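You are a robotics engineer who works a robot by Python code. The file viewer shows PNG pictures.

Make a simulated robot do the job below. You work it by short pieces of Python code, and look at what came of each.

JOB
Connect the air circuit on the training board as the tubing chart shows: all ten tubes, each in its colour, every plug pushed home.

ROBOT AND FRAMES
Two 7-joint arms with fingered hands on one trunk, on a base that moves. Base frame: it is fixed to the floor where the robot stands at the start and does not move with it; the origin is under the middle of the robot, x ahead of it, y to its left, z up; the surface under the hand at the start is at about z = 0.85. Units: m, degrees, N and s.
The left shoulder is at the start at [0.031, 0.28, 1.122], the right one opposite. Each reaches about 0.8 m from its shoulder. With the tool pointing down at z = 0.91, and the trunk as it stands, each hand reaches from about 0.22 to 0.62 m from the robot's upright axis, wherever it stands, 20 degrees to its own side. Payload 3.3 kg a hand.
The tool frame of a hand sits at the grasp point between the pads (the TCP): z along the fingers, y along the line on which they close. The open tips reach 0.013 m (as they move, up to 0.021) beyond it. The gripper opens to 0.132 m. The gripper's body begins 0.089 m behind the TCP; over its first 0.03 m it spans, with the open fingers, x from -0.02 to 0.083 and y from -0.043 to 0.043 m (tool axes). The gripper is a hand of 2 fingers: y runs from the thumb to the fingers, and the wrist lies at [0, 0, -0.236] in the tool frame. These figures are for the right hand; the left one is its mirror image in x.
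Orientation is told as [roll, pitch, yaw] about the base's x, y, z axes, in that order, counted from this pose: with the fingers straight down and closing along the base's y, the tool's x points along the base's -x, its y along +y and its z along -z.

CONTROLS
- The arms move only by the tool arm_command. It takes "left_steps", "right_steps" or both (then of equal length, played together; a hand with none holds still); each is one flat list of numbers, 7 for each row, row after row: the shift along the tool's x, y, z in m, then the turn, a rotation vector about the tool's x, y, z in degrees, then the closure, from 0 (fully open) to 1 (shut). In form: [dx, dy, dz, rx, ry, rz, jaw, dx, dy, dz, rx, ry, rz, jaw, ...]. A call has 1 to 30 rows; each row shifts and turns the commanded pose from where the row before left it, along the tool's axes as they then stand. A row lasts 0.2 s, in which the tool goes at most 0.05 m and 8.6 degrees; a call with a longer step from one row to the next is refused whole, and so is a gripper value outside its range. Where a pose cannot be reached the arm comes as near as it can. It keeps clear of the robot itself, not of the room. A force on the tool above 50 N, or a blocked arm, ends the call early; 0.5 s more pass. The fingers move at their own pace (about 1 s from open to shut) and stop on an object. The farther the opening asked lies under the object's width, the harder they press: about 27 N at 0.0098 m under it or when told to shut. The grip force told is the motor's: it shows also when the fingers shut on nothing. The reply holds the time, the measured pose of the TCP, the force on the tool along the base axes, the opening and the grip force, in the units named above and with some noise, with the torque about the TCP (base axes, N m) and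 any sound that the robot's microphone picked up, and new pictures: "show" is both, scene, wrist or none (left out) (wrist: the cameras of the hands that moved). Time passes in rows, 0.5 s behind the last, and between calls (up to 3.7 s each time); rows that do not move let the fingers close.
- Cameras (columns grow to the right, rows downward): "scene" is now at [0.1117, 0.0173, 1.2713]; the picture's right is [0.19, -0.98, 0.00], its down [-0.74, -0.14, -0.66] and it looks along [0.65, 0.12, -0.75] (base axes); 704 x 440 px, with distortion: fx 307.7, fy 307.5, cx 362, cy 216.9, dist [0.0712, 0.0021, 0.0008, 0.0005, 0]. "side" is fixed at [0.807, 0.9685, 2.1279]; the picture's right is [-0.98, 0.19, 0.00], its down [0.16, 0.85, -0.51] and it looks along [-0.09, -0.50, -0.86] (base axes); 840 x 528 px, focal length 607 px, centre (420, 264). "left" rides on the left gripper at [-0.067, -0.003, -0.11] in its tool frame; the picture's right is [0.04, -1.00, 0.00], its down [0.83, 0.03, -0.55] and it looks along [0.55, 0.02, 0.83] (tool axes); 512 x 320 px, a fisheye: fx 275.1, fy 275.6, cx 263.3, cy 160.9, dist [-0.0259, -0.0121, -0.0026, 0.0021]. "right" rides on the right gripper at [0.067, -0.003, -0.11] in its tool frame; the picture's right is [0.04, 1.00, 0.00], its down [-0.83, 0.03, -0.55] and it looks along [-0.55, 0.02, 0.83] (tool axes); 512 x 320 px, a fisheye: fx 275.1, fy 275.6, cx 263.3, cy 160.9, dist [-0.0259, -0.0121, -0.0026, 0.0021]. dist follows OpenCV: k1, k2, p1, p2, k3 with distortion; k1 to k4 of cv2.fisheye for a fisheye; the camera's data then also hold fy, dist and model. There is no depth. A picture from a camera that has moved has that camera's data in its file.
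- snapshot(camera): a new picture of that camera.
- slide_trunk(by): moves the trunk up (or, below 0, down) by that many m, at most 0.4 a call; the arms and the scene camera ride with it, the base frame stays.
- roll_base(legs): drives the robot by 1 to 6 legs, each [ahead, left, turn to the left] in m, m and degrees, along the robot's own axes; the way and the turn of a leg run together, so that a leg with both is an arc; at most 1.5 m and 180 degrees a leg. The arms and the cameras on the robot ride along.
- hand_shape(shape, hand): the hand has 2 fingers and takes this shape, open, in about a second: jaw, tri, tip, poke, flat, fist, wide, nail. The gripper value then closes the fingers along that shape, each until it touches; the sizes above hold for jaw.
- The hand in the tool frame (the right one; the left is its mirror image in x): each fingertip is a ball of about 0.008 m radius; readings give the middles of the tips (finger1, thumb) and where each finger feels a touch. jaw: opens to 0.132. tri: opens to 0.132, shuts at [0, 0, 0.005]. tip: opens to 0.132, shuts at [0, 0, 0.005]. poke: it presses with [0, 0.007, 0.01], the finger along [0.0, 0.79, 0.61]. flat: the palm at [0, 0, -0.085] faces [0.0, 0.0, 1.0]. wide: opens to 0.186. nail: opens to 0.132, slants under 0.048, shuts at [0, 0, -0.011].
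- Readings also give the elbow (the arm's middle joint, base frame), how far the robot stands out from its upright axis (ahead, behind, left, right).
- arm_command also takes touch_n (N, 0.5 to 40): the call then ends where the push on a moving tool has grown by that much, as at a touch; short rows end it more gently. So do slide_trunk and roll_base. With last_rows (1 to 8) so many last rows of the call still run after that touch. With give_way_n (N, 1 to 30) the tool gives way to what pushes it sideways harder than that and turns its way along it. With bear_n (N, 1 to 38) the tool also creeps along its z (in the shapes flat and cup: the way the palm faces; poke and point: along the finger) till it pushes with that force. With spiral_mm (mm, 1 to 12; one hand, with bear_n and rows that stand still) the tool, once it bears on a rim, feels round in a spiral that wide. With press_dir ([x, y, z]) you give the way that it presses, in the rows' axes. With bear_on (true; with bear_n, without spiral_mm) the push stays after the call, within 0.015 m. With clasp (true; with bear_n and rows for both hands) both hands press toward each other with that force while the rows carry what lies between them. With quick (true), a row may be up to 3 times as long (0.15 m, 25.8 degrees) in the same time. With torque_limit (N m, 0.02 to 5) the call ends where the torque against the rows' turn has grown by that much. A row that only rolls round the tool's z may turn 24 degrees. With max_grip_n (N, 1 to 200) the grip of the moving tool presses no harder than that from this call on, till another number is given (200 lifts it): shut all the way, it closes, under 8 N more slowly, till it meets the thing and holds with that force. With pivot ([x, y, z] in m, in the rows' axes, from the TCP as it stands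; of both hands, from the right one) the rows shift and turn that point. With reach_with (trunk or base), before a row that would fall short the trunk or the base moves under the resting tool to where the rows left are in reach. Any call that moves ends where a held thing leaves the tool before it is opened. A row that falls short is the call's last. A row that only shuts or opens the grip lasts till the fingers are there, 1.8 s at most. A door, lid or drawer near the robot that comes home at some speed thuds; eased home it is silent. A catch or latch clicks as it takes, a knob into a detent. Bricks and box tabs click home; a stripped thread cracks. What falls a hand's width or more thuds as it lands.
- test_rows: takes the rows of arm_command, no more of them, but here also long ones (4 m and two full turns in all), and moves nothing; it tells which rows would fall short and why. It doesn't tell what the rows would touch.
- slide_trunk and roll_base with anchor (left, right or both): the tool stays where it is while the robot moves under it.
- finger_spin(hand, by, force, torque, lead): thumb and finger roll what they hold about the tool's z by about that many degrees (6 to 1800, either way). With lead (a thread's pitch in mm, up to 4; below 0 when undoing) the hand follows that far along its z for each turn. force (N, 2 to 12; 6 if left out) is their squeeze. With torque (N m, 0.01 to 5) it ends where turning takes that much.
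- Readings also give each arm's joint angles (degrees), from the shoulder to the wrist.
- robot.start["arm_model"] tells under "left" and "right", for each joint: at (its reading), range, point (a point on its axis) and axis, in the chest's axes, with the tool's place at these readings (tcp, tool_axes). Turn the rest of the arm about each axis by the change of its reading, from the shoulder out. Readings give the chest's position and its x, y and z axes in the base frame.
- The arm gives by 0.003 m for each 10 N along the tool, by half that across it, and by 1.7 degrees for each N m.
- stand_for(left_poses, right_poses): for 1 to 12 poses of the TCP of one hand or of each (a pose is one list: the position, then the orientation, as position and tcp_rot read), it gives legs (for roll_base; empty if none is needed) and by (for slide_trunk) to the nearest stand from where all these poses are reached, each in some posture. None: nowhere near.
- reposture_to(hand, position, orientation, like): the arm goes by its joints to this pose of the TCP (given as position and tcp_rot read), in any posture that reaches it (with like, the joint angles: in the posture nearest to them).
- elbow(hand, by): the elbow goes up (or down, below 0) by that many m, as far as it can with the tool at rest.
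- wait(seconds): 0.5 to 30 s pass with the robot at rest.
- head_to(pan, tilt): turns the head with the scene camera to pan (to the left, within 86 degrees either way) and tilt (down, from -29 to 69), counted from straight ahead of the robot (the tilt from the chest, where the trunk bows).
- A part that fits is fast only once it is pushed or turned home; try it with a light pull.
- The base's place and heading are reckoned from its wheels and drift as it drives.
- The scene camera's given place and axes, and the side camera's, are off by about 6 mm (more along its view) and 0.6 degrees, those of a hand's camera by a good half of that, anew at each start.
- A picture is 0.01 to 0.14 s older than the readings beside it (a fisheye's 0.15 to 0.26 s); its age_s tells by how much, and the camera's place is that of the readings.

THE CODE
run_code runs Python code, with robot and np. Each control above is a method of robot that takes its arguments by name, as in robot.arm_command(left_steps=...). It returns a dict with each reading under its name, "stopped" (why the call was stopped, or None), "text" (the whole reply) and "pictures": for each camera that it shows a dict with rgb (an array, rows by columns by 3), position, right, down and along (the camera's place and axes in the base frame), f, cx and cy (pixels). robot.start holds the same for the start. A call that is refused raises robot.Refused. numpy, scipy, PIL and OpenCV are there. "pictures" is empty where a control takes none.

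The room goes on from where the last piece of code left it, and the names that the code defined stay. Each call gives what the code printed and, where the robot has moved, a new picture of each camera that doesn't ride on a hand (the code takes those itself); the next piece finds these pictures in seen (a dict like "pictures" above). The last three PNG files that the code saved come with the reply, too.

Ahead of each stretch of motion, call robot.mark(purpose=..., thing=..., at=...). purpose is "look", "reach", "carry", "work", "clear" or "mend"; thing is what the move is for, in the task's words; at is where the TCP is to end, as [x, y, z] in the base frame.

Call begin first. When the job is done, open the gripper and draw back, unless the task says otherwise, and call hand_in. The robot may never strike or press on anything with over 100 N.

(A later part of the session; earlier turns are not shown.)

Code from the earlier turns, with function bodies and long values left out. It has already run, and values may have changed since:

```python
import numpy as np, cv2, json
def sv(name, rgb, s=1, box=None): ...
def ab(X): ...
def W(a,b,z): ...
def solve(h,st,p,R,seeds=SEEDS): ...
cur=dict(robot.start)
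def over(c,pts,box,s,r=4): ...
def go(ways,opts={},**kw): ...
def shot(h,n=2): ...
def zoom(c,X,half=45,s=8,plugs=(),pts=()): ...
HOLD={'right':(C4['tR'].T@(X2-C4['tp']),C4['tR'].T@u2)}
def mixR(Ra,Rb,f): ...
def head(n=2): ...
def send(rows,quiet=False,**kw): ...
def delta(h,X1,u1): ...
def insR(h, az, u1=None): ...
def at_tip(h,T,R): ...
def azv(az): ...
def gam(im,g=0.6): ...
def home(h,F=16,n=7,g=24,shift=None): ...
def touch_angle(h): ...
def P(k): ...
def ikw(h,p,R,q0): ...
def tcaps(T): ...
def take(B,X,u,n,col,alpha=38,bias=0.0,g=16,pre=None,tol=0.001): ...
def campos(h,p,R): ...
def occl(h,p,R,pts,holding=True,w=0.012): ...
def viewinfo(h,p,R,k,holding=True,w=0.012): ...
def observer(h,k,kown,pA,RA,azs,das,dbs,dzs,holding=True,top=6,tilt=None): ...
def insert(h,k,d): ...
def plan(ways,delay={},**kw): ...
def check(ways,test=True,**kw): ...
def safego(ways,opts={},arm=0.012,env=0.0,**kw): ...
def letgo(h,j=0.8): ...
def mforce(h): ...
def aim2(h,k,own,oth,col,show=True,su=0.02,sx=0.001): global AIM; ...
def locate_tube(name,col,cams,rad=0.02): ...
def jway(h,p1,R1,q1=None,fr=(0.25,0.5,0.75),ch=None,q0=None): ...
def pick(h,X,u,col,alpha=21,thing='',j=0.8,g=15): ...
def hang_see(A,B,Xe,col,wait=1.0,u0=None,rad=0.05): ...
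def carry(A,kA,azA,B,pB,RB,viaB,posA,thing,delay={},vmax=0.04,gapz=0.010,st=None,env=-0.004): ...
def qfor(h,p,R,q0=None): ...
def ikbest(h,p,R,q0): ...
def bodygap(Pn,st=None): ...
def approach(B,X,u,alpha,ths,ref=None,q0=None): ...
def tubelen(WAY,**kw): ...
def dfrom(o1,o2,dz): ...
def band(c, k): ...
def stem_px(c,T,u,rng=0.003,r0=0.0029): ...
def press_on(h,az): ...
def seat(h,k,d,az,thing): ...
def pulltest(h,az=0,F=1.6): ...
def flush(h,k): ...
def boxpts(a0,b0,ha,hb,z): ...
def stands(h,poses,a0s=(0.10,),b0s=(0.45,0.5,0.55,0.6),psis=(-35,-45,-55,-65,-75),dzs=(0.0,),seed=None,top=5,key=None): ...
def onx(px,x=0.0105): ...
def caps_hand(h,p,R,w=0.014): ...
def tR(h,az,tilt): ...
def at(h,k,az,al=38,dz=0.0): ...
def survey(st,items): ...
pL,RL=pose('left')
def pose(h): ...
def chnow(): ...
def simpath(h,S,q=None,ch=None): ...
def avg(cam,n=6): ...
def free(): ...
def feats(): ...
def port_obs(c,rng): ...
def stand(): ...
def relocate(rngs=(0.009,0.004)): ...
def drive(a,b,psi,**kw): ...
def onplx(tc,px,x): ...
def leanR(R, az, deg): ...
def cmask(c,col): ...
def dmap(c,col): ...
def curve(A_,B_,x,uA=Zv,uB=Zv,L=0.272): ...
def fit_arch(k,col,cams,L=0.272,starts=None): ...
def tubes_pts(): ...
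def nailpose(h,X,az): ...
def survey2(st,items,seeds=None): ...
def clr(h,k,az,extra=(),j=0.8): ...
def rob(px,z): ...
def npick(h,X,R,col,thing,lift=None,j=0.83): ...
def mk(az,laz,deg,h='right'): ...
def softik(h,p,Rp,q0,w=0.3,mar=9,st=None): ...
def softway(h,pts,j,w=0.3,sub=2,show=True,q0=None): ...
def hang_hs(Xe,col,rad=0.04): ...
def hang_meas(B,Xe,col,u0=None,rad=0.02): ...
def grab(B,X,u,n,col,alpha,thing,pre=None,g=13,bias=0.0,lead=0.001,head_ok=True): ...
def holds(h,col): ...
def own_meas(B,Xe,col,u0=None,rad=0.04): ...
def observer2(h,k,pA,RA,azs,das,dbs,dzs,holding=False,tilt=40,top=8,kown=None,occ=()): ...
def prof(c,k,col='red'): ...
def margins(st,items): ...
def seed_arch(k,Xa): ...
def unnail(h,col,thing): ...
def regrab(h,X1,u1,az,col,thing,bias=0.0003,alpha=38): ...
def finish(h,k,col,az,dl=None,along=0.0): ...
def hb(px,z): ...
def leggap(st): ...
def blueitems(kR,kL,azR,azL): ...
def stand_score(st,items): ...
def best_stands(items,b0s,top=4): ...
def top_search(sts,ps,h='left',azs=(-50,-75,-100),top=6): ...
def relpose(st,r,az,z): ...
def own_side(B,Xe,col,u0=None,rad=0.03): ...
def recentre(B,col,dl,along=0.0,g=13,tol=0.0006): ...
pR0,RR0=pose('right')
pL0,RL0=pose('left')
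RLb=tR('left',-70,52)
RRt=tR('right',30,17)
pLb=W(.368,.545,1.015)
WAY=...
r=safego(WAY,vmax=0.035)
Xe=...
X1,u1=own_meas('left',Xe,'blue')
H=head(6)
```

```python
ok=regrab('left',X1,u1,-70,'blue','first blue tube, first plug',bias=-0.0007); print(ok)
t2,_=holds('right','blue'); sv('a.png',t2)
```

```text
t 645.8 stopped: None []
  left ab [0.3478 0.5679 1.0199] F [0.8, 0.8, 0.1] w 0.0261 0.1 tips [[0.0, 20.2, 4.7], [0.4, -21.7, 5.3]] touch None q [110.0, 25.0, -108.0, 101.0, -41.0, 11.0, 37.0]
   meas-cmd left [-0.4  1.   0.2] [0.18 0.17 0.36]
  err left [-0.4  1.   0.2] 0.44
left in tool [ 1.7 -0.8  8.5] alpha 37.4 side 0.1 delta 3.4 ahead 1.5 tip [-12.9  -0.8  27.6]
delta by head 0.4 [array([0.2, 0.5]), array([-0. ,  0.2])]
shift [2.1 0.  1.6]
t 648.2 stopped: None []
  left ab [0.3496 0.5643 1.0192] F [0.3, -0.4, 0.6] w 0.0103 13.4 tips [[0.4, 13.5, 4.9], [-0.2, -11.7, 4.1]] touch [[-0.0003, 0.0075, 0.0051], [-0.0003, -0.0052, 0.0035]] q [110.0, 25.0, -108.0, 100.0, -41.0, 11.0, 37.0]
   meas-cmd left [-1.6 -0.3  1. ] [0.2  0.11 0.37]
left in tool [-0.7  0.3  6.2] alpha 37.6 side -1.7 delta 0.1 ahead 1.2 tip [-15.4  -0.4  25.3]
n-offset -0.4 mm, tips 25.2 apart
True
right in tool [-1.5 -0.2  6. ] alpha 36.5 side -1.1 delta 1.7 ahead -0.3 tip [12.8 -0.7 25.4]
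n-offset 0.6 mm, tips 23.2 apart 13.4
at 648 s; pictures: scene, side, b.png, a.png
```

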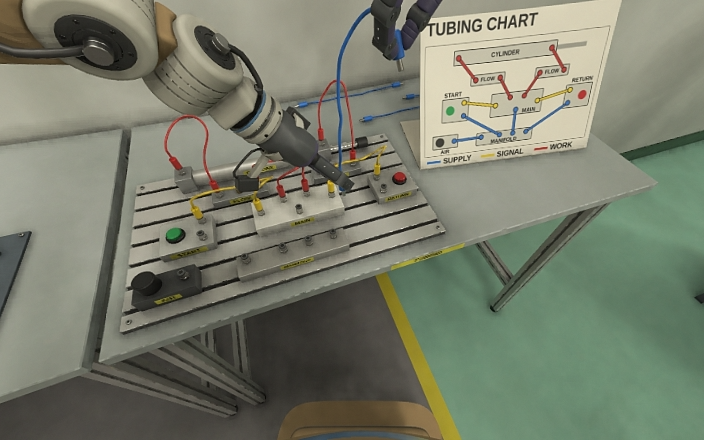

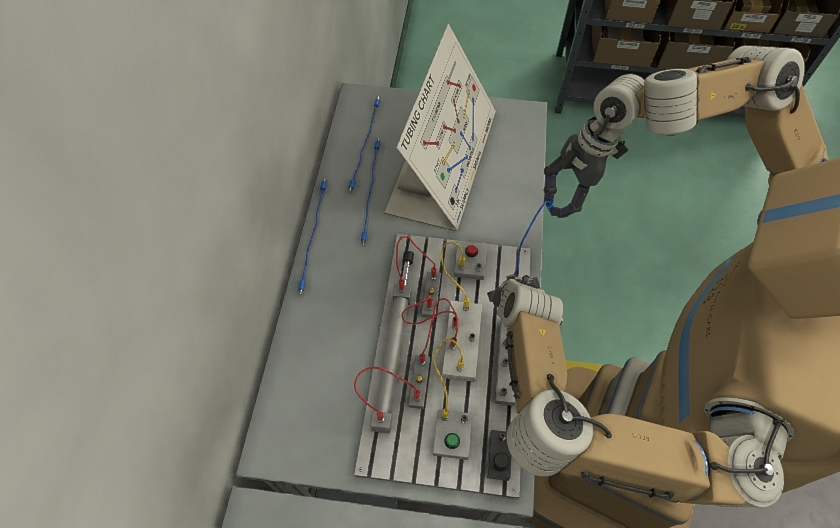

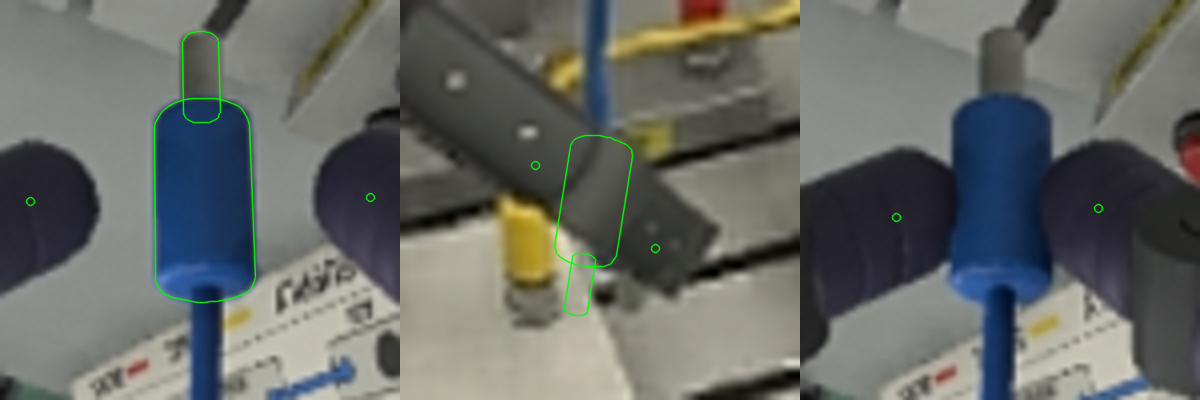

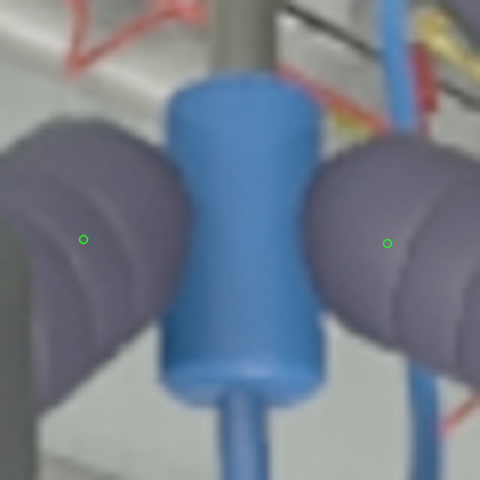

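```python
HOLD['right']=(HOLD['right'][0]+np.array([0.0008,0,-0.0006]),HOLD['right'][1])
azA=15; RA=insR('right',azA); pA=at_tip('right',P('Rn')+[0,0,0.01],RA); ch=chnow(); print(ikbest('right',pA,RA,np.array(cur['right_joint angles'])),clr('right','Rn',15))
OB=observer2('left','Rn',pA,RA,[-60,-72],[-0.04,-0.02,0,0.02],[0.07,0.085,0.1],[0.04,0.05,0.06],holding=True)
```

```text
(np.float64(12.515928127149323), np.float64(30.825075810352274), array([ 86.6344,  15.4127, -92.0533,  81.3235, -53.1749, -21.1407,  25.7711])) {'Rf': 0.022}
0 (-72, 0.02, 0.07, 0.06) [0.027, 0.021, 0.034] {'clear': 0.013, 'dist': 0.217, 'az': -85.0, 'el': -31.0, 'off': 18.0} sep 100 m 32
1 (-60, 0.02, 0.085, 0.06) [0.034, 0.017, 0.034] {'clear': 0.014, 'dist': 0.224, 'az': -78.0, 'el': -30.0, 'off': 21.0} sep 93 m 30
2 (-60, 0, 0.085, 0.06) [0.026, 0.023, 0.035] {'clear': 0.009, 'dist': 0.228, 'az': -72.0, 'el': -30.0, 'off': 17.0} sep 87 m 29
3 (-72, 0.02, 0.085, 0.06) [0.038, 0.017, 0.034] {'clear': 0.011, 'dist': 0.23, 'az': -85.0, 'el': -30.0, 'off': 17.0} sep 100 m 32
4 (-60, 0, 0.1, 0.06) [0.039, 0.024, 0.035] {'clear': 0.008, 'dist': 0.241, 'az': -74.0, 'el': -28.0, 'off': 17.0} sep 89 m 29
5 (-60, 0.02, 0.1, 0.06) [0.046, 0.019, 0.034] {'clear': 0.012, 'dist': 0.237, 'az': -79.0, 'el': -29.0, 'off': 21.0} sep 94 m 30
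6 (-72, 0.02, 0.1, 0.06) [0.051, 0.018, 0.034] {'clear': 0.007, 'dist': 0.243, 'az': -85.0, 'el': -28.0, 'off': 16.0} sep 100 m 32
at 648 s; pictures: none, as the robot has not moved
```

```python
RB=insR('left',-64); pB=P('Rn')+W(0.008,0.087,0.065+0.022); pL0,RL0=pose('left'); pR0,RR0=pose('right')
WAY={'right':[(W(.36,.445,1.11),mixR(RR0,RA,.6),1),(pA+W(-0.006,0,0.04),RA,1),(pA,RA,1)],'left':[(pB,RB,1)]}
tubelen(WAY,vmax=0.04); robot.mark(purpose='carry',thing='first blue tube to RETURN, near port',at=list(pA))
r=safego(WAY,vmax=0.04,env=-0.002)
def look(h,k,col,dz=0.006,su=0.04):
    o='left' if h=='right' else 'right'; own=shot(h,2); oth=shot(o,4); d=aim2(h,k,own,oth,col,su=su); sv('b.png',gam(zoom(oth,P(k)+[0,0,dz],20,16),0.55)); print(touch_angle(h),cur[h+'_finger_force']); return d
if r: d=look('right','Rn','blue',0.008)
```

```text
tube span now 0.216 max 0.216
left q [ 97.  20. -98.  89. -50. -10.  26.] ikerr 0.0 {'chart': (0.231, 10), 'table': (0.123, 10), 'wall': (0.419, 10), 'parts': (0.07, 10), 'tubes': (0.025, 10)}
right q [  94.   14. -105.   83.  -45.  -16.   33.] ikerr 0.0 {'chart': (0.135, 10), 'table': (0.074, 10), 'wall': (0.453, 10), 'parts': (0.025, 10), 'tubes': (0.026, 10)}
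arm-arm 0.032 at 9 of 11 end 0.036
   ['every row is in reach']
t 651.4 stopped: None []
  left ab [0.4282 0.5413 0.9843] F [0.5, 0.6, 0.2] w 0.0103 12.7 tips [[0.4, 13.5, 4.9], [-0.2, -11.7, 4.1]] touch [[-0.0009, 0.008, 0.0061], [0.0008, -0.0057, 0.0034]] q [107.0, 17.0, -113.0, 92.0, -39.0, -6.0, 34.0]
  right ab [0.4129 0.4521 0.9353] F [-0.6, -0.2, -0.5] w 0.0087 13.5 tips [[-0.6, 10.8, 5.3], [-0.6, -12.4, 4.3]] touch [[-0.0014, 0.0065, 0.0043], [-0.0004, -0.0069, 0.0053]] q [103.0, 12.0, -119.0, 87.0, -37.0, -12.0, 43.0]
   meas-cmd right [-0.4  0.6 -2.3] [-0.22  0.01  0.17]
   meas-cmd left [-1.9 -0.4 -1.9] [ 0.22  0.08 -0.05]
  err right [-0.4  0.6 -2.3] 0.28
  err left [-0.3 -0.8 -2.6] 0.42
right in tool [-1.6 -0.6  5.5] alpha 35.9 side -0.4 delta 1.5 ahead -0.7 tip [12.5 -0.8 25. ]
right across by sleeve -1.0 by stem -1.1 scores 0.82 0.66 tilt seen 0.5 mm per pic px 0.056
   by height [-0.6 -1.2 -6.7]
left across by sleeve -2.4 by stem -2.1 scores 0.89 0.97 tilt seen 0.2 mm per pic px 0.072
offset (a,b,z) mm [-1.8 -1.5 -5.9] port [0.419  0.453  0.9022] tilt [ 0.008  0.01  -1.   ]
n-offset 0.2 mm, tips 23.2 apart 13.5
at 652 s; pictures: scene, side, a.png, b.png
```

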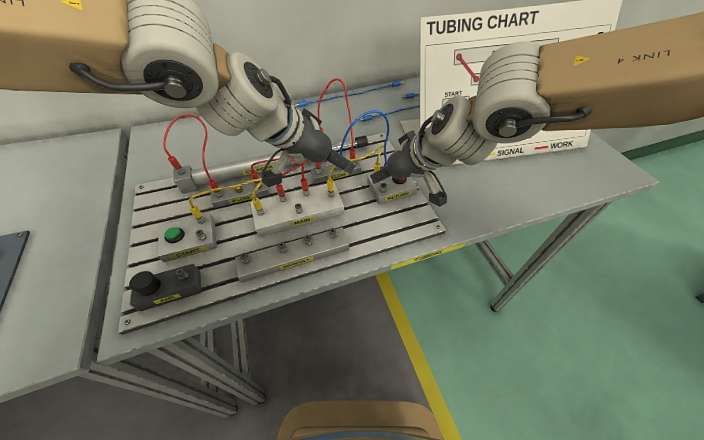

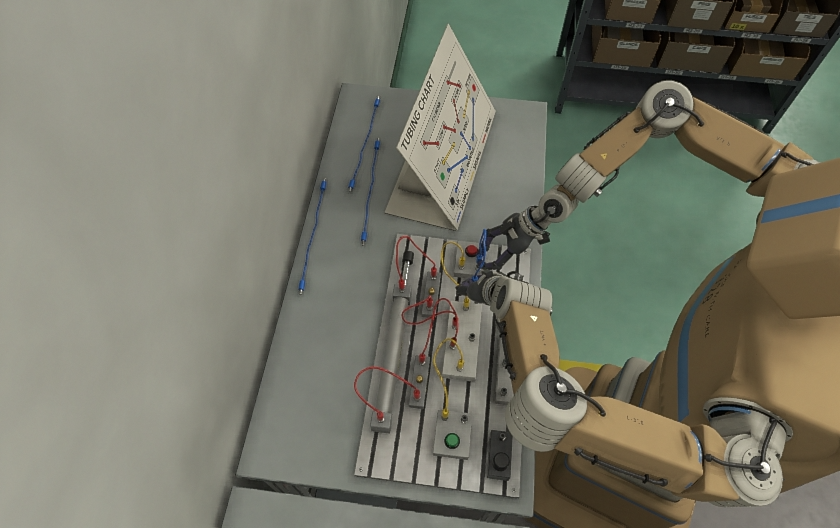

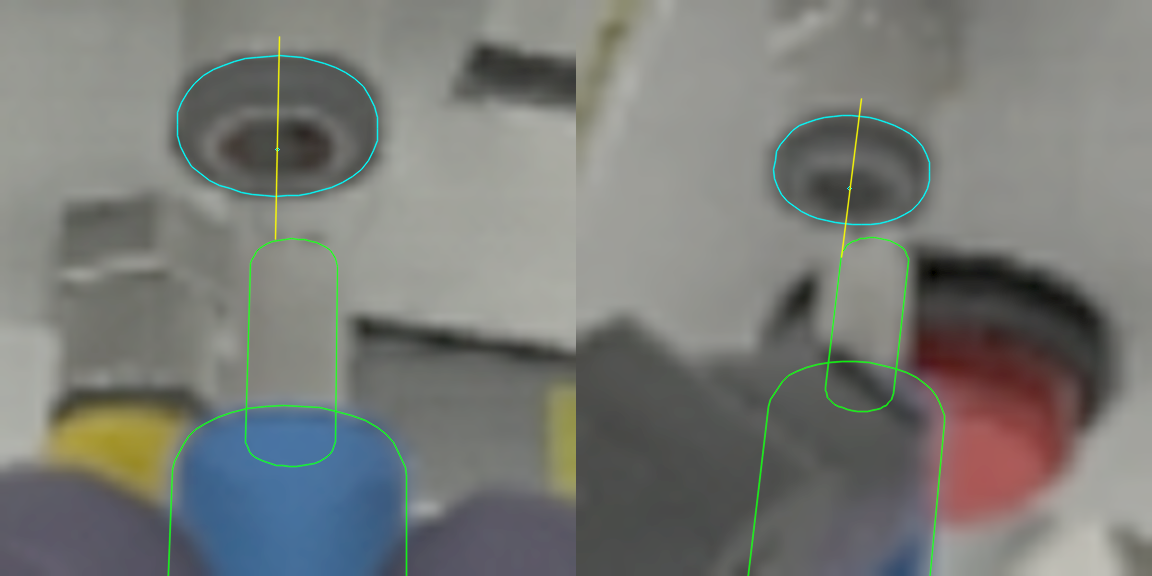

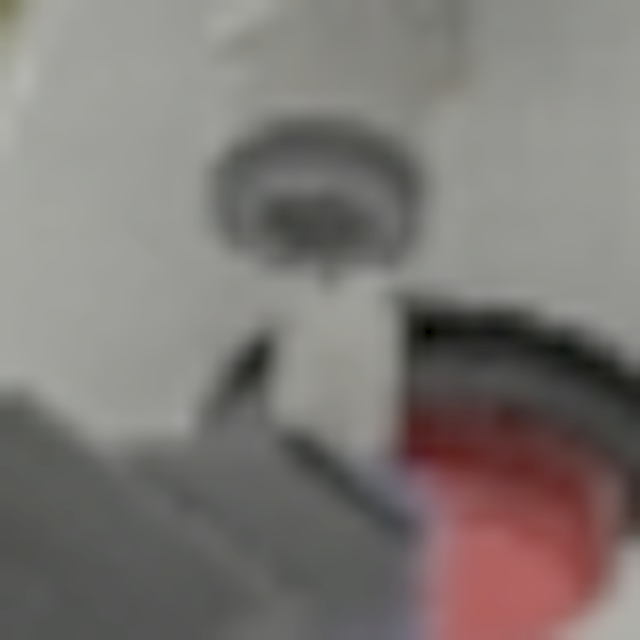

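```python
def nudge(h,d,rest=0.0022):
    p,R=pose(h); row=list(R.T@(d+[0,0,rest])/2)+[0,0,0,1.0]; return send({h:np.array([row,row,[0,0,0,0,0,0,1.0]])},quiet=True)
d=dfrom(-1.05,-1.9,-6.2); robot.mark(purpose='work',thing='first blue tube into RETURN, near port',at=list(pose('right')[0]+d+[0,0,-0.013]))
nudge('right',d); d=look('right','Rn','blue',0.004)
```

```text
right in tool [-1.7 -0.5  5.5] alpha 37.5 side -0.5 delta 1.6 ahead -0.8 tip [13.  -0.7 24.6]
right across by sleeve 0.4 by stem 0.4 scores 0.84 0.65 tilt seen 0.4 mm per pic px 0.055
   by height [-1.7 -0.1 -2.8]
left across by sleeve -0.2 by stem -0.7 scores 0.92 0.92 tilt seen -0.3 mm per pic px 0.073
offset (a,b,z) mm [-0.7  0.2 -3.5] port [0.4187 0.4536 0.9007] tilt [-0.019  0.003 -1.   ]
n-offset 0.5 mm, tips 23.2 apart 12.8
at 653 s; pictures: scene, side, a.png, b.png
```

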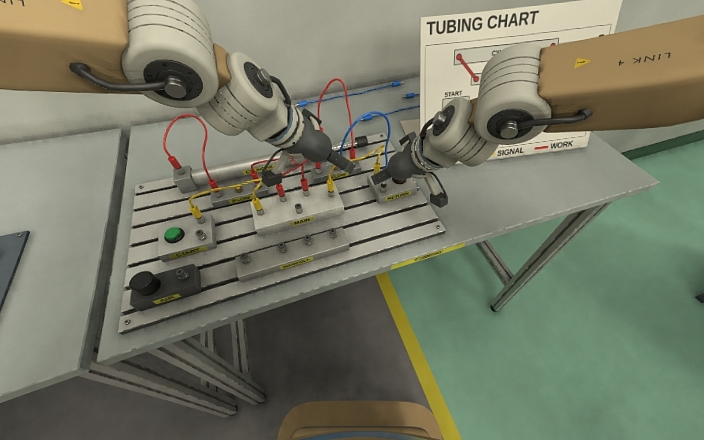

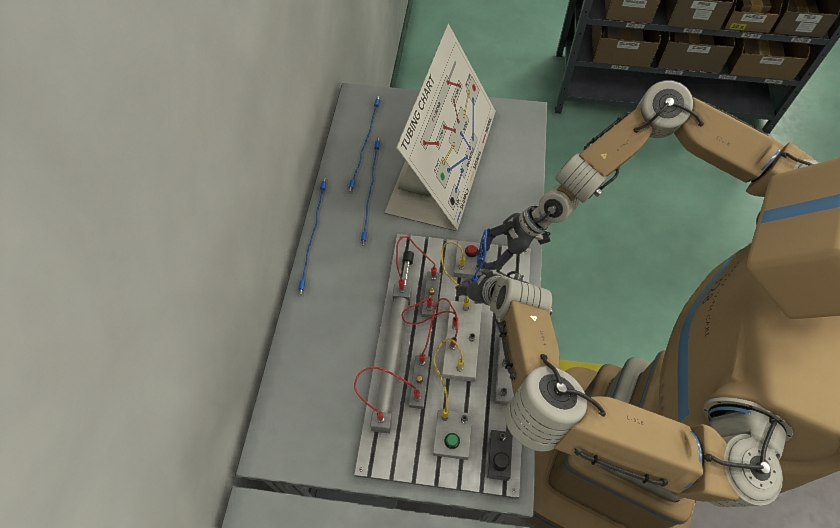

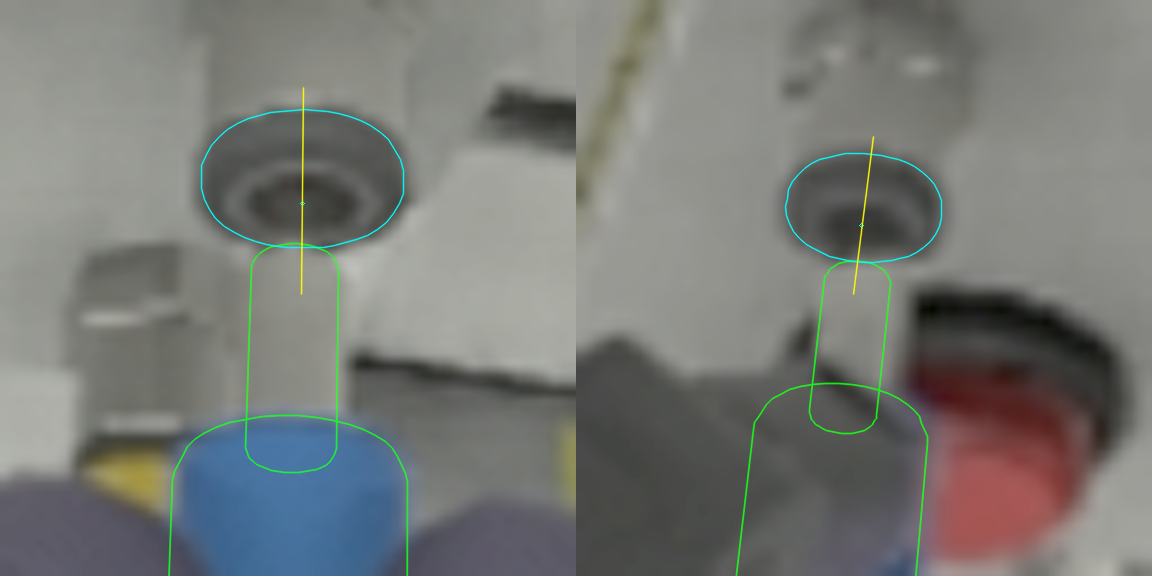

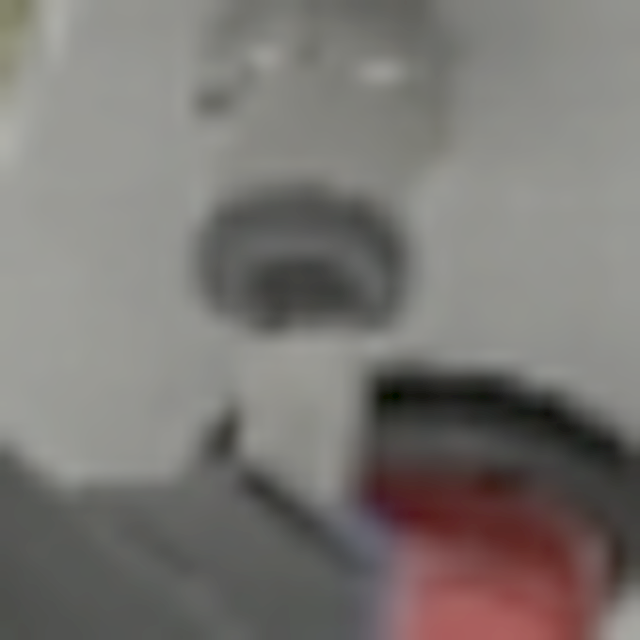

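```python
ok=seat('right','Rn',dfrom(0.3,-0.6,-3.1),azA,'first blue tube into RETURN, near port')
print(ok, touch_angle('right'), cur['right_finger_force'])
c=shot('right',4); prof(c,'Rn','blue'); sv('a.png',flush('right','Rn')); sv('b.png',flush('left','Rn'))
```

```text
t 655.1 stopped: stopped in row 9 (right hand): the force on the tool changed by as much as was asked; the commanded pose now lies on the row's line, as far along as the tool got []
  right ab [0.4138 0.4523 0.9236] F [-0.2, -0.6, -3.6] w 0.0089 13.2 tips [[-0.6, 10.8, 5.3], [-0.6, -12.4, 4.3]] touch [[-0.0014, 0.0059, 0.0047], [-0.0011, -0.0077, 0.0051]] q [101.0, 11.0, -119.0, 86.0, -36.0, -13.0, 42.0]
depth 5.0
t 656.9 stopped: None ['heard: snap']
  right ab [0.4121 0.452  0.9144] F [-2.8, -1.5, 15.3] w 0.0096 25.8 tips [[0.1, 11.5, 4.0], [0.0, -11.2, 3.5]] touch [[-0.0012, 0.0066, 0.0052], [-0.0015, -0.006, 0.0044]] q [99.0, 12.0, -120.0, 86.0, -34.0, -14.0, 40.0]
sank 9.3
snap True
pull from 1.7 end [-0.2, 0.8, -2.3] stopped stopped in row 6 ( rose 1.1
HOLDS
True n-offset 0.8 mm, tips 21.9 apart 26.2
right Rn band mm 2.3 el -27 dist 0.133
at 659 s; pictures: scene, side, a.png, b.png
```

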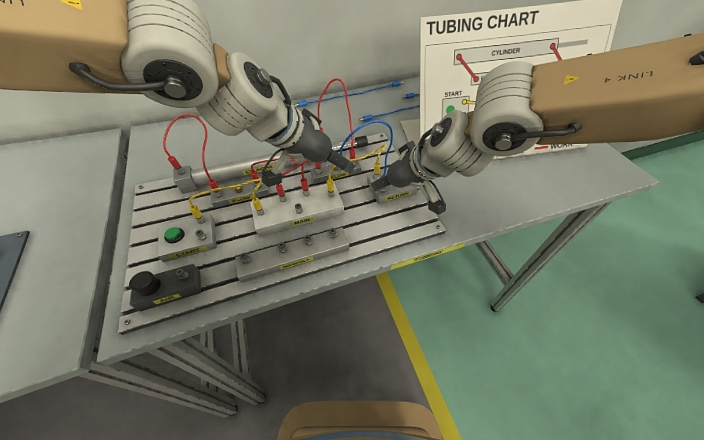

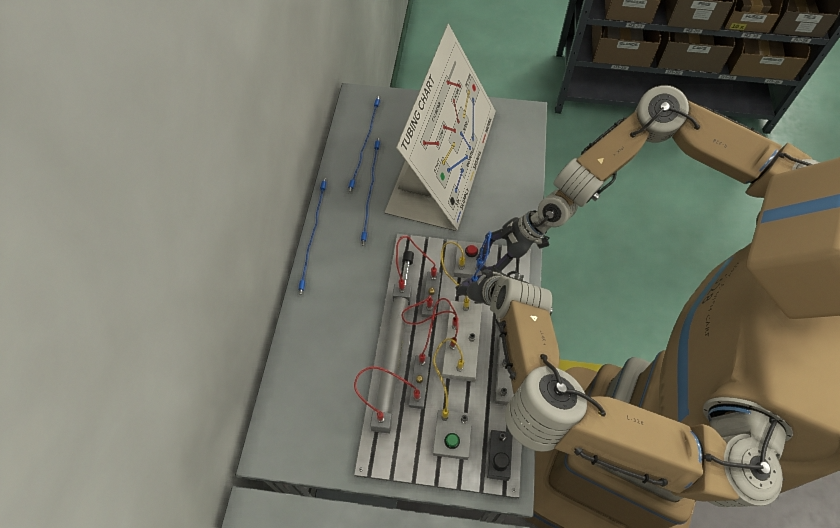

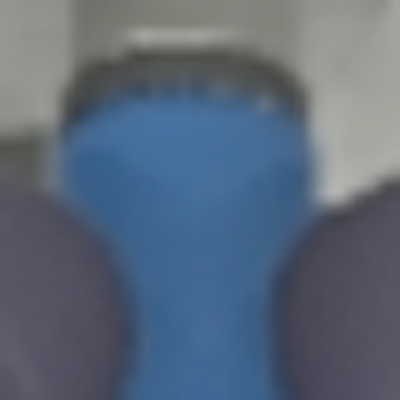

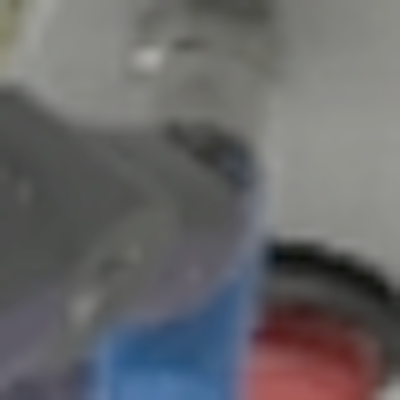

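```python
print(HOLD['left'], touch_angle('left'), cur['left_finger_force'])
im,C=holds('left','blue'); sv('a.png',im); print(delta('left',*HOLD['left']))
for azB in (-60,-70,-80):
    RL=insR('left',azB); pL=at_tip('left',P('M4')+[0,0,0.010],RL); print('az',azB,ab(pL),clr('left','M4',azB,extra=('Rn',)))
    s=solve('left',stand(),pL,RL,seeds=[np.array(cur['left_joint angles'])]); print(s[0][0],s[0][1].round() if s else None)
azB=-70; RL=insR('left',azB); pL=at_tip('left',P('M4')+[0,0,0.010],RL)
obs=observer2('right','M4',pL,RL,[5,15,25,35],[-0.10,-0.085,-0.07,-0.055],[-0.04,-0.025,-0.01,0.005],[0.02,0.035,0.05])
```

```text
(array([-0.0007,  0.0003,  0.0062]), array([-0.6096, -0.0294,  0.7921])) n-offset 0.7 mm, tips 24.5 apart 13.1
left in tool [-1.  -0.2  5.8] alpha 37.7 side -0.1 delta -0.4 ahead 1.0 tip [-15.7  -0.2  24.9]
n-offset 0.7 mm, tips 24.5 apart 13.1
(np.float64(0.3), np.float64(-1.7))
az -60 [0.3418 0.5886 0.9389] {}
Traceback (most recent call last):
  File "code285", line 5, in <module>
    s=solve('left',stand(),pL,RL,seeds=[np.array(cur['left_joint angles'])]); print(s[0][0],s[0][1].round() if s else None)
  File "code7", line 39, in solve
    c,Rc=chest(*st); pc=Rc.T@(p-c); Rr=Rc.T@R; m=MOD[h]; out=[]
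         ~~~~~^^^^^
TypeError: chest() missing 1 required positional argument: 'dz'
at 659 s; pictures: a.png
```

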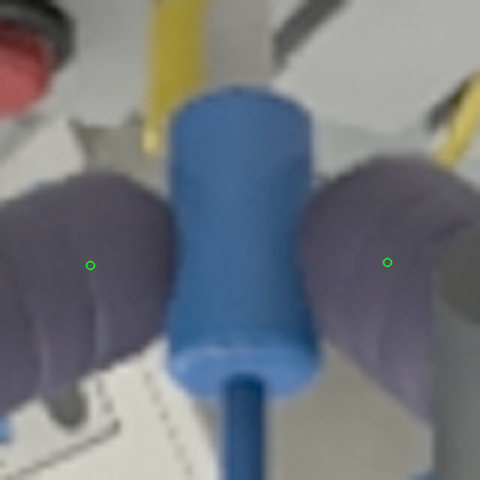

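```python
ST=tuple(stand())+(0.1,)
for azB in (-60,-70,-80):
    RL=insR('left',azB); pL=at_tip('left',P('M4')+[0,0,0.010],RL); print('az',azB,ab(pL),clr('left','M4',azB,extra=('Rn',)))
    s=solve('left',ST,pL,RL,seeds=[np.array(cur['left_joint angles'])]); print((s[0][0],s[0][1].round()) if s else None)
azB=-70; RL=insR('left',azB); pL=at_tip('left',P('M4')+[0,0,0.010],RL)
obs=observer2('right','M4',pL,RL,[5,15,25,35],[-0.10,-0.085,-0.07,-0.055],[-0.04,-0.025,-0.01,0.005],[0.02,0.035,0.05])
print(cur['left_joint angles'],cur['right_joint angles'])
```

```text
az -60 [0.3418 0.5886 0.9389] {}
(np.float64(25.5881978912237), array([ 91.,  26., -97., 118., -57., -33.,  43.]))
az -70 [0.3422 0.5889 0.9389] {}
(np.float64(28.00450143731109), array([ 88.,  31., -93., 116., -53., -26.,  25.]))
az -80 [0.3427 0.589  0.9389] {}
(np.float64(32.00287905597217), array([ 86.,  33., -91., 112., -51., -16.,  11.]))
0 (25, -0.07, -0.04, 0.02) [0.03, 0.144, 0.098] {'clear': 0.008, 'dist': 0.214, 'az': 28.0, 'el': -19.0, 'off': 6.0} sep 98 m 22
1 (35, -0.07, -0.04, 0.02) [0.034, 0.14, 0.097] {'clear': 0.006, 'dist': 0.214, 'az': 34.0, 'el': -19.0, 'off': 6.0} sep 104 m 24
2 (35, -0.07, -0.04, 0.035) [0.028, 0.142, 0.097] {'clear': 0.006, 'dist': 0.219, 'az': 34.0, 'el': -22.0, 'off': 8.0} sep 104 m 23
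3 (15, -0.085, -0.025, 0.02) [0.033, 0.16, 0.098] {'clear': 0.011, 'dist': 0.221, 'az': 16.0, 'el': -18.0, 'off': 5.0} sep 86 m 19
4 (5, -0.085, -0.01, 0.02) [0.027, 0.162, 0.099] {'clear': 0.011, 'dist': 0.219, 'az': 7.0, 'el': -18.0, 'off': 5.0} sep 77 m 8
5 (25, -0.085, -0.04, 0.02) [0.042, 0.158, 0.098] {'clear': 0.01, 'dist': 0.227, 'az': 26.0, 'el': -18.0, 'off': 5.0} sep 96 m 18
6 (25, -0.085, -0.04, 0.035) [0.034, 0.16, 0.098] {'clear': 0.01, 'dist': 0.231, 'az': 26.0, 'el': -21.0, 'off': 7.0} sep 96 m 17
7 (15, -0.1, -0.025, 0.02) [0.044, 0.174, 0.099] {'clear': 0.009, 'dist': 0.235, 'az': 15.0, 'el': -17.0, 'off': 5.0} sep 85 m 16
[106.7, 17.4, -113.3, 92.2, -38.7, -5.8, 34.6] [99.8, 11.7, -119.1, 86.0, -35.2, -13.7, 40.7]
at 659 s; pictures: none, as the robot has not moved
```

```python
pO,RO=obs[3]
robot.mark(purpose='clear',thing='first blue tube, RETURN end',at=list(pO))
letgo('right',0.8)
p0,R0=pose('right'); pl0,Rl0=pose('left')
WAY={'right':[(p0-R0[:,2]*0.03+[0,0,0.012],R0,0.8),(W(.30,.455,.965),mixR(R0,RO,.5),0.8),(W(.26,.51,.955),RO,0.8),(pO,RO,0.8)],
     'left':[(W(.375,.58,.975),mixR(Rl0,RL,.6),1.0),(pL+[0,0,0.012],RL,1.0),(pL,RL,1.0)]}
res=check(WAY,delay={'left':4},vmax=0.025)
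```

```text
left q [ 88.  30. -96. 114. -50. -24.  24.] ikerr 0.0 {'chart': (0.23, 0), 'table': (0.075, 10), 'wall': (0.419, 0), 'parts': (0.026, 10), 'tubes': (0.023, 0)}
right q [ 101.    0. -108.  124.  -67.  -42.   86.] ikerr 0.0 {'chart': (0.124, 0), 'table': (0.059, 0), 'wall': (0.458, 0), 'parts': (0.014, 0), 'tubes': (0.032, 0)}
arm-arm 0.033 at 12 of 13 end 0.033
   ['every row is in reach']
at 661 s; pictures: scene, side
```

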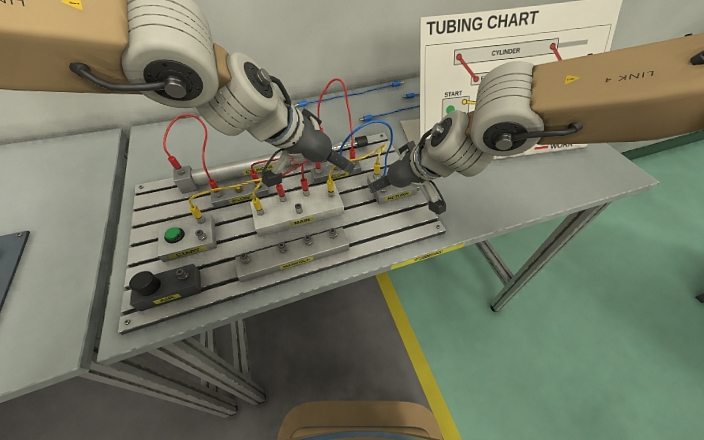

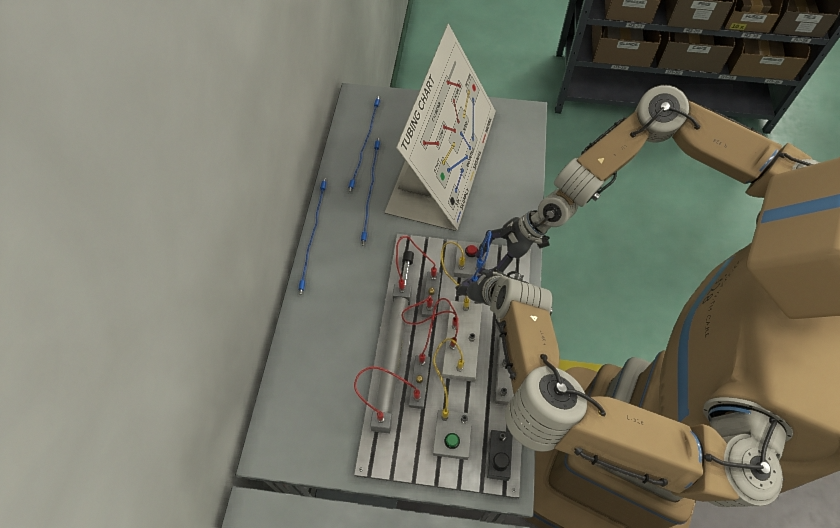

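```python
robot.mark(purpose='carry',thing='first blue tube to manifold port 4',at=list(pL))
r=go(WAY,delay={'left':4},vmax=0.025)
d=look('left','M4','blue')
```

```text
t 664.2 stopped: None []
  left ab [0.3406 0.589  0.94  ] F [-0.4, -0.3, -0.5] w 0.0095 5.7 tips [[-0.4, 12.9, 4.7], [-0.3, -11.8, 5.0]] touch [[0.0002, 0.0071, 0.0043], [0.0011, -0.0061, 0.0049]] q [102.0, 26.0, -116.0, 116.0, -35.0, -21.0, 31.0]
  right ab [0.2569 0.5606 0.9422] F [-0.1, 0.2, 0.3] w 0.0263 0.1 tips [[-0.7, 20.3, 4.9], [0.0, -21.4, 5.6]] touch None q [108.0, -3.0, -115.0, 125.0, -60.0, -41.0, 90.0]
   meas-cmd right [-2.1  0.   0.5] [-0.2  -0.05 -0.15]
   meas-cmd left [-1.7 -1.5 -1.5] [0.05 0.02 0.05]
  err right [ 0.1 -0.9  0.6] 0.28
  err left [ 0.4 -1.3  0.1] 0.22
left in tool [-0.7 -0.3  6.6] alpha 36.7 side 1.0 delta 0.3 ahead 1.5 tip [-15.1   0.1  25.9]
left across by sleeve -0.1 by stem -0.1 scores 0.79 0.89 tilt seen -1.0 mm per pic px 0.060
   by height [ 0.4 -1.4 -8.2]
right across by sleeve 1.2 by stem 0.8 scores 0.89 0.98 tilt seen -1.6 mm per pic px 0.065
offset (a,b,z) mm [-0.4  0.8 -6.6] port [0.3435 0.5846 0.9027] tilt [-0.01  -0.026 -1.   ]
n-offset 0.6 mm, tips 24.7 apart 5.7
at 664 s; pictures: scene, side, a.png, b.png
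```

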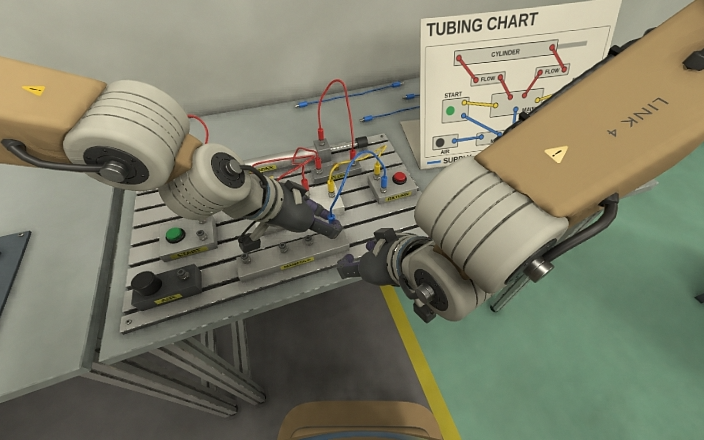

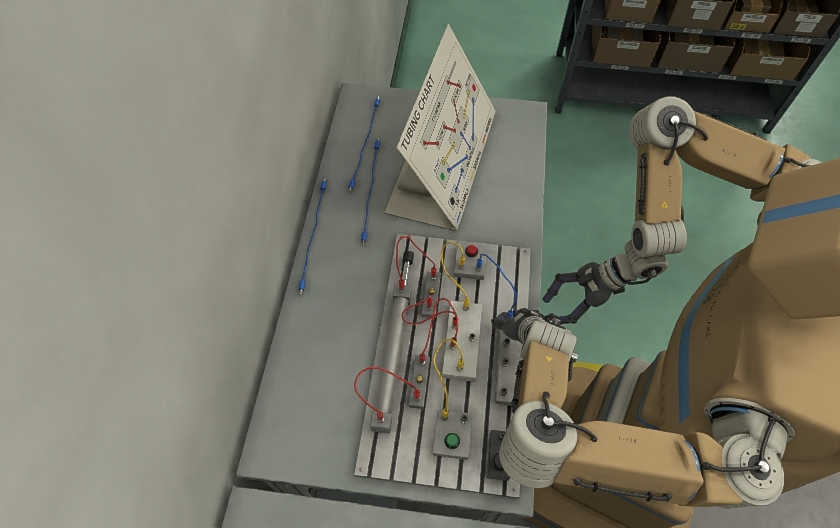

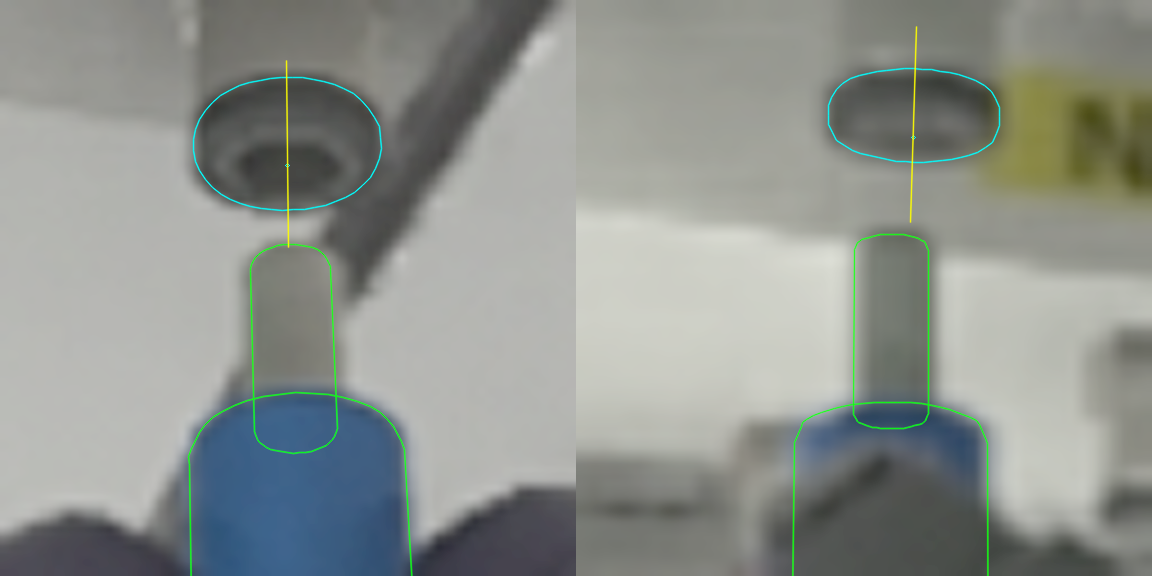

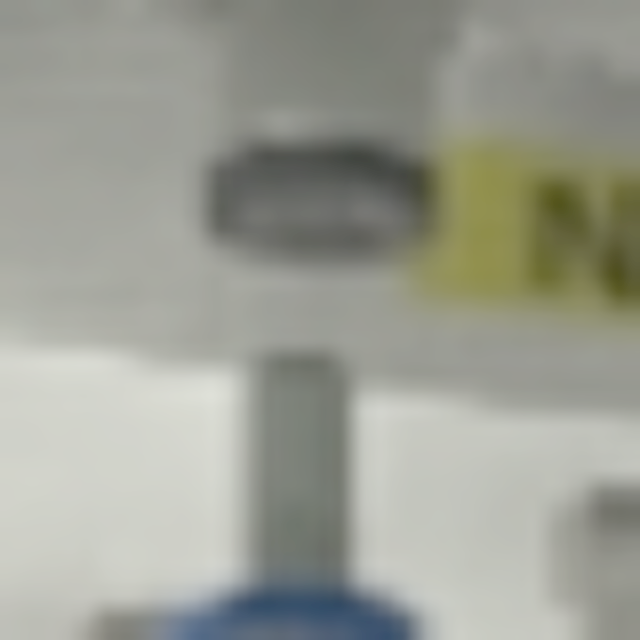

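```python
d=dfrom(-0.15,0.9,-7.0)
robot.mark(purpose='work',thing='first blue tube into manifold port 4',at=list(pose('left')[0]+d+[0,0,-0.013]))
dep=insert('left','M4',d)
im,C=holds('left','blue'); sv('a.png',im); print(delta('left',*HOLD['left']))
sv('b.png',gam(zoom(shot('right',4),P('M4')+[0,0,0.008],24,12),0.55))
```

```text
t 666.7 stopped: stopped in row 10 (left hand): the force on the tool changed by as much as was asked; the commanded pose now lies on the row's line, as far along as the tool got []
  left ab [0.3402 0.5897 0.9251] F [-0.5, 0.1, 0.1] w 0.0092 12.1 tips [[0.0, 11.8, 5.1], [0.7, -12.2, 3.6]] touch [[0.0014, 0.0072, 0.0048], [0.0011, -0.0065, 0.0046]] q [100.0, 26.0, -117.0, 115.0, -34.0, -23.0, 29.0]
depth 6.7
left in tool [-0.4 -0.2  7. ] alpha 37.2 side -0.8 delta 0.8 ahead 1.6 tip [-15.   -0.6  26.1]
n-offset 0.9 mm, tips 24.0 apart 12.1
(np.float64(1.0), np.float64(-2.5))
at 667 s; pictures: scene, side, a.png, b.png
```

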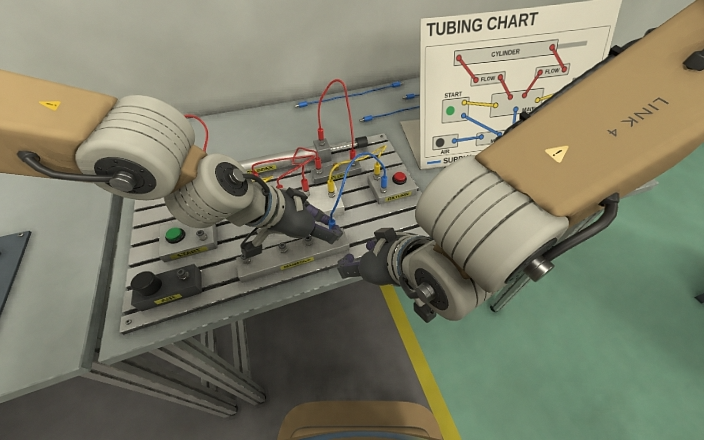

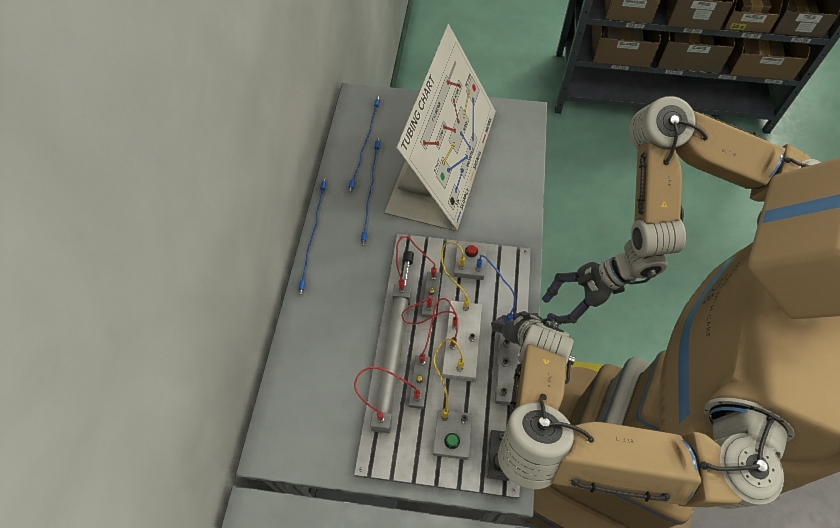

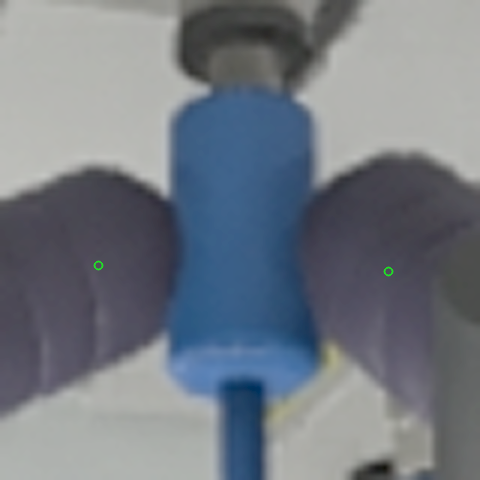

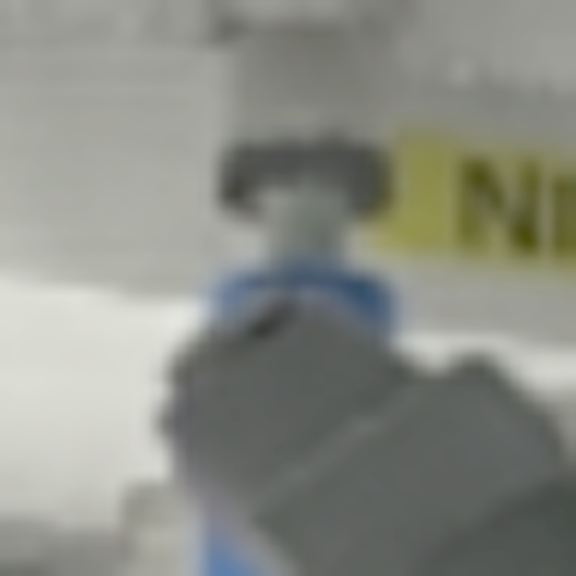

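```python
ok=home('left',17,8,26,-0.0003*azv(azB))
if not ok: ok=press_on('left',azB)
print('snap',ok,touch_angle('left'))
if ok: ok=pulltest('left',azB)
c=shot('left',4); prof(c,'M4','blue'); sv('a.png',np.hstack([flush('left','M4'),flush('right','M4')]))
```

```text
t 668.6 stopped: None ['heard: snap']
  left ab [0.3406 0.5899 0.9163] F [-1.7, 0.8, 14.1] w 0.0106 25.6 tips [[0.3, 11.9, 3.6], [0.3, -10.3, 4.3]] touch [[0.0015, 0.0074, 0.0047], [0.0004, -0.0048, 0.0042]] q [98.0, 26.0, -117.0, 114.0, -32.0, -24.0, 26.0]
sank 9.9
snap True n-offset 0.8 mm, tips 22.2 apart
pull from 2.3 end [1.1, -0.4, 0.2] stopped stopped in row 17  rose 3.9
HOLDS
left M4 band mm 3.2 el -29 dist 0.143
at 673 s; pictures: scene, side, a.png
```

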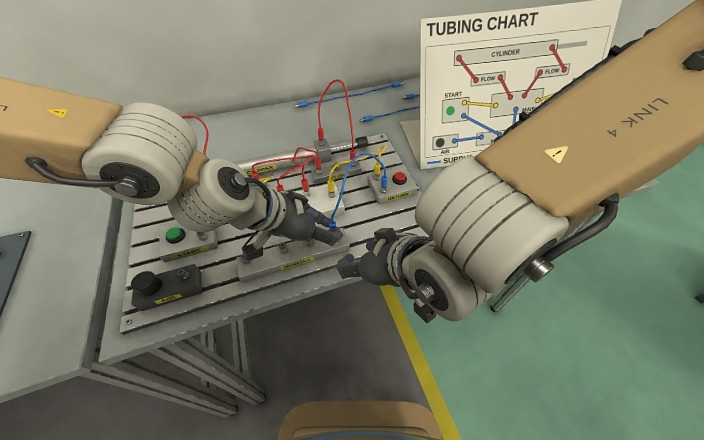

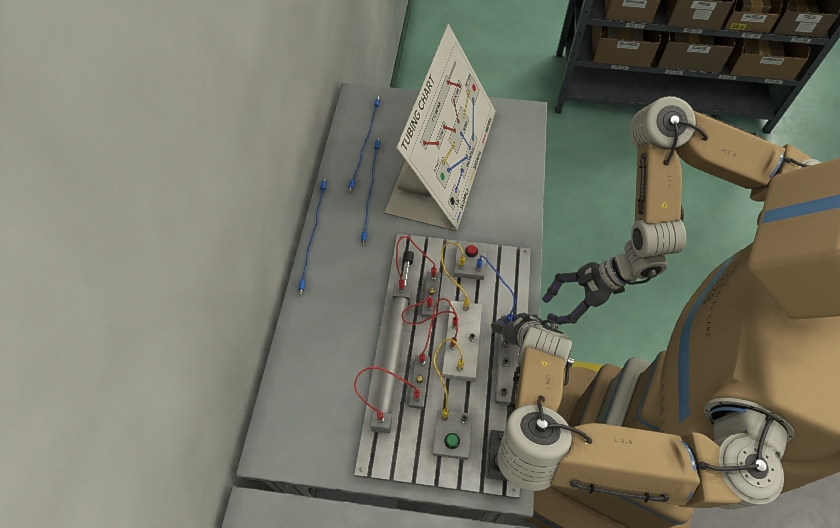

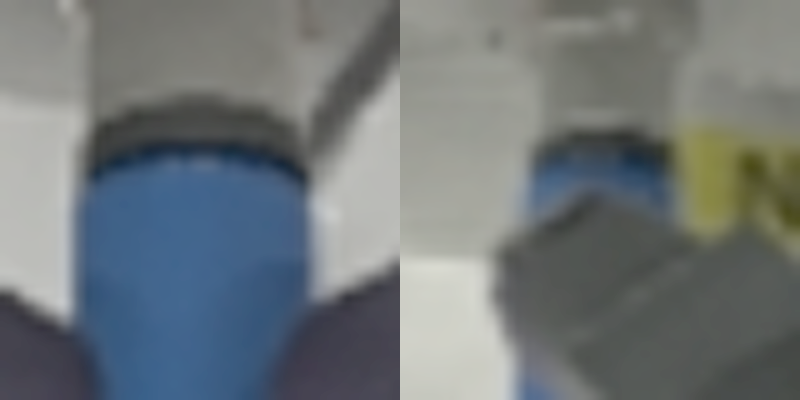

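```python
c=shot('left',8); prof(c,'M4','blue'); c2=shot('right',8); prof(c2,'M4','blue')
sv('a.png',np.hstack([gam(zoom(c,P('M4')+[0,0,0.002],16,18),0.55),gam(zoom(c2,P('M4')+[0,0,0.002],12,24),0.55)]))
print(cur['left_contact_force'],ab(pose('left')[0]))
```

```text
left M4 band mm 3.2 el -29 dist 0.143
right M4 band mm 0.9 el -21 dist 0.219
[1.1, -0.4, 0.2] [0.3411 0.5889 0.9192]
at 673 s; pictures: a.png
```

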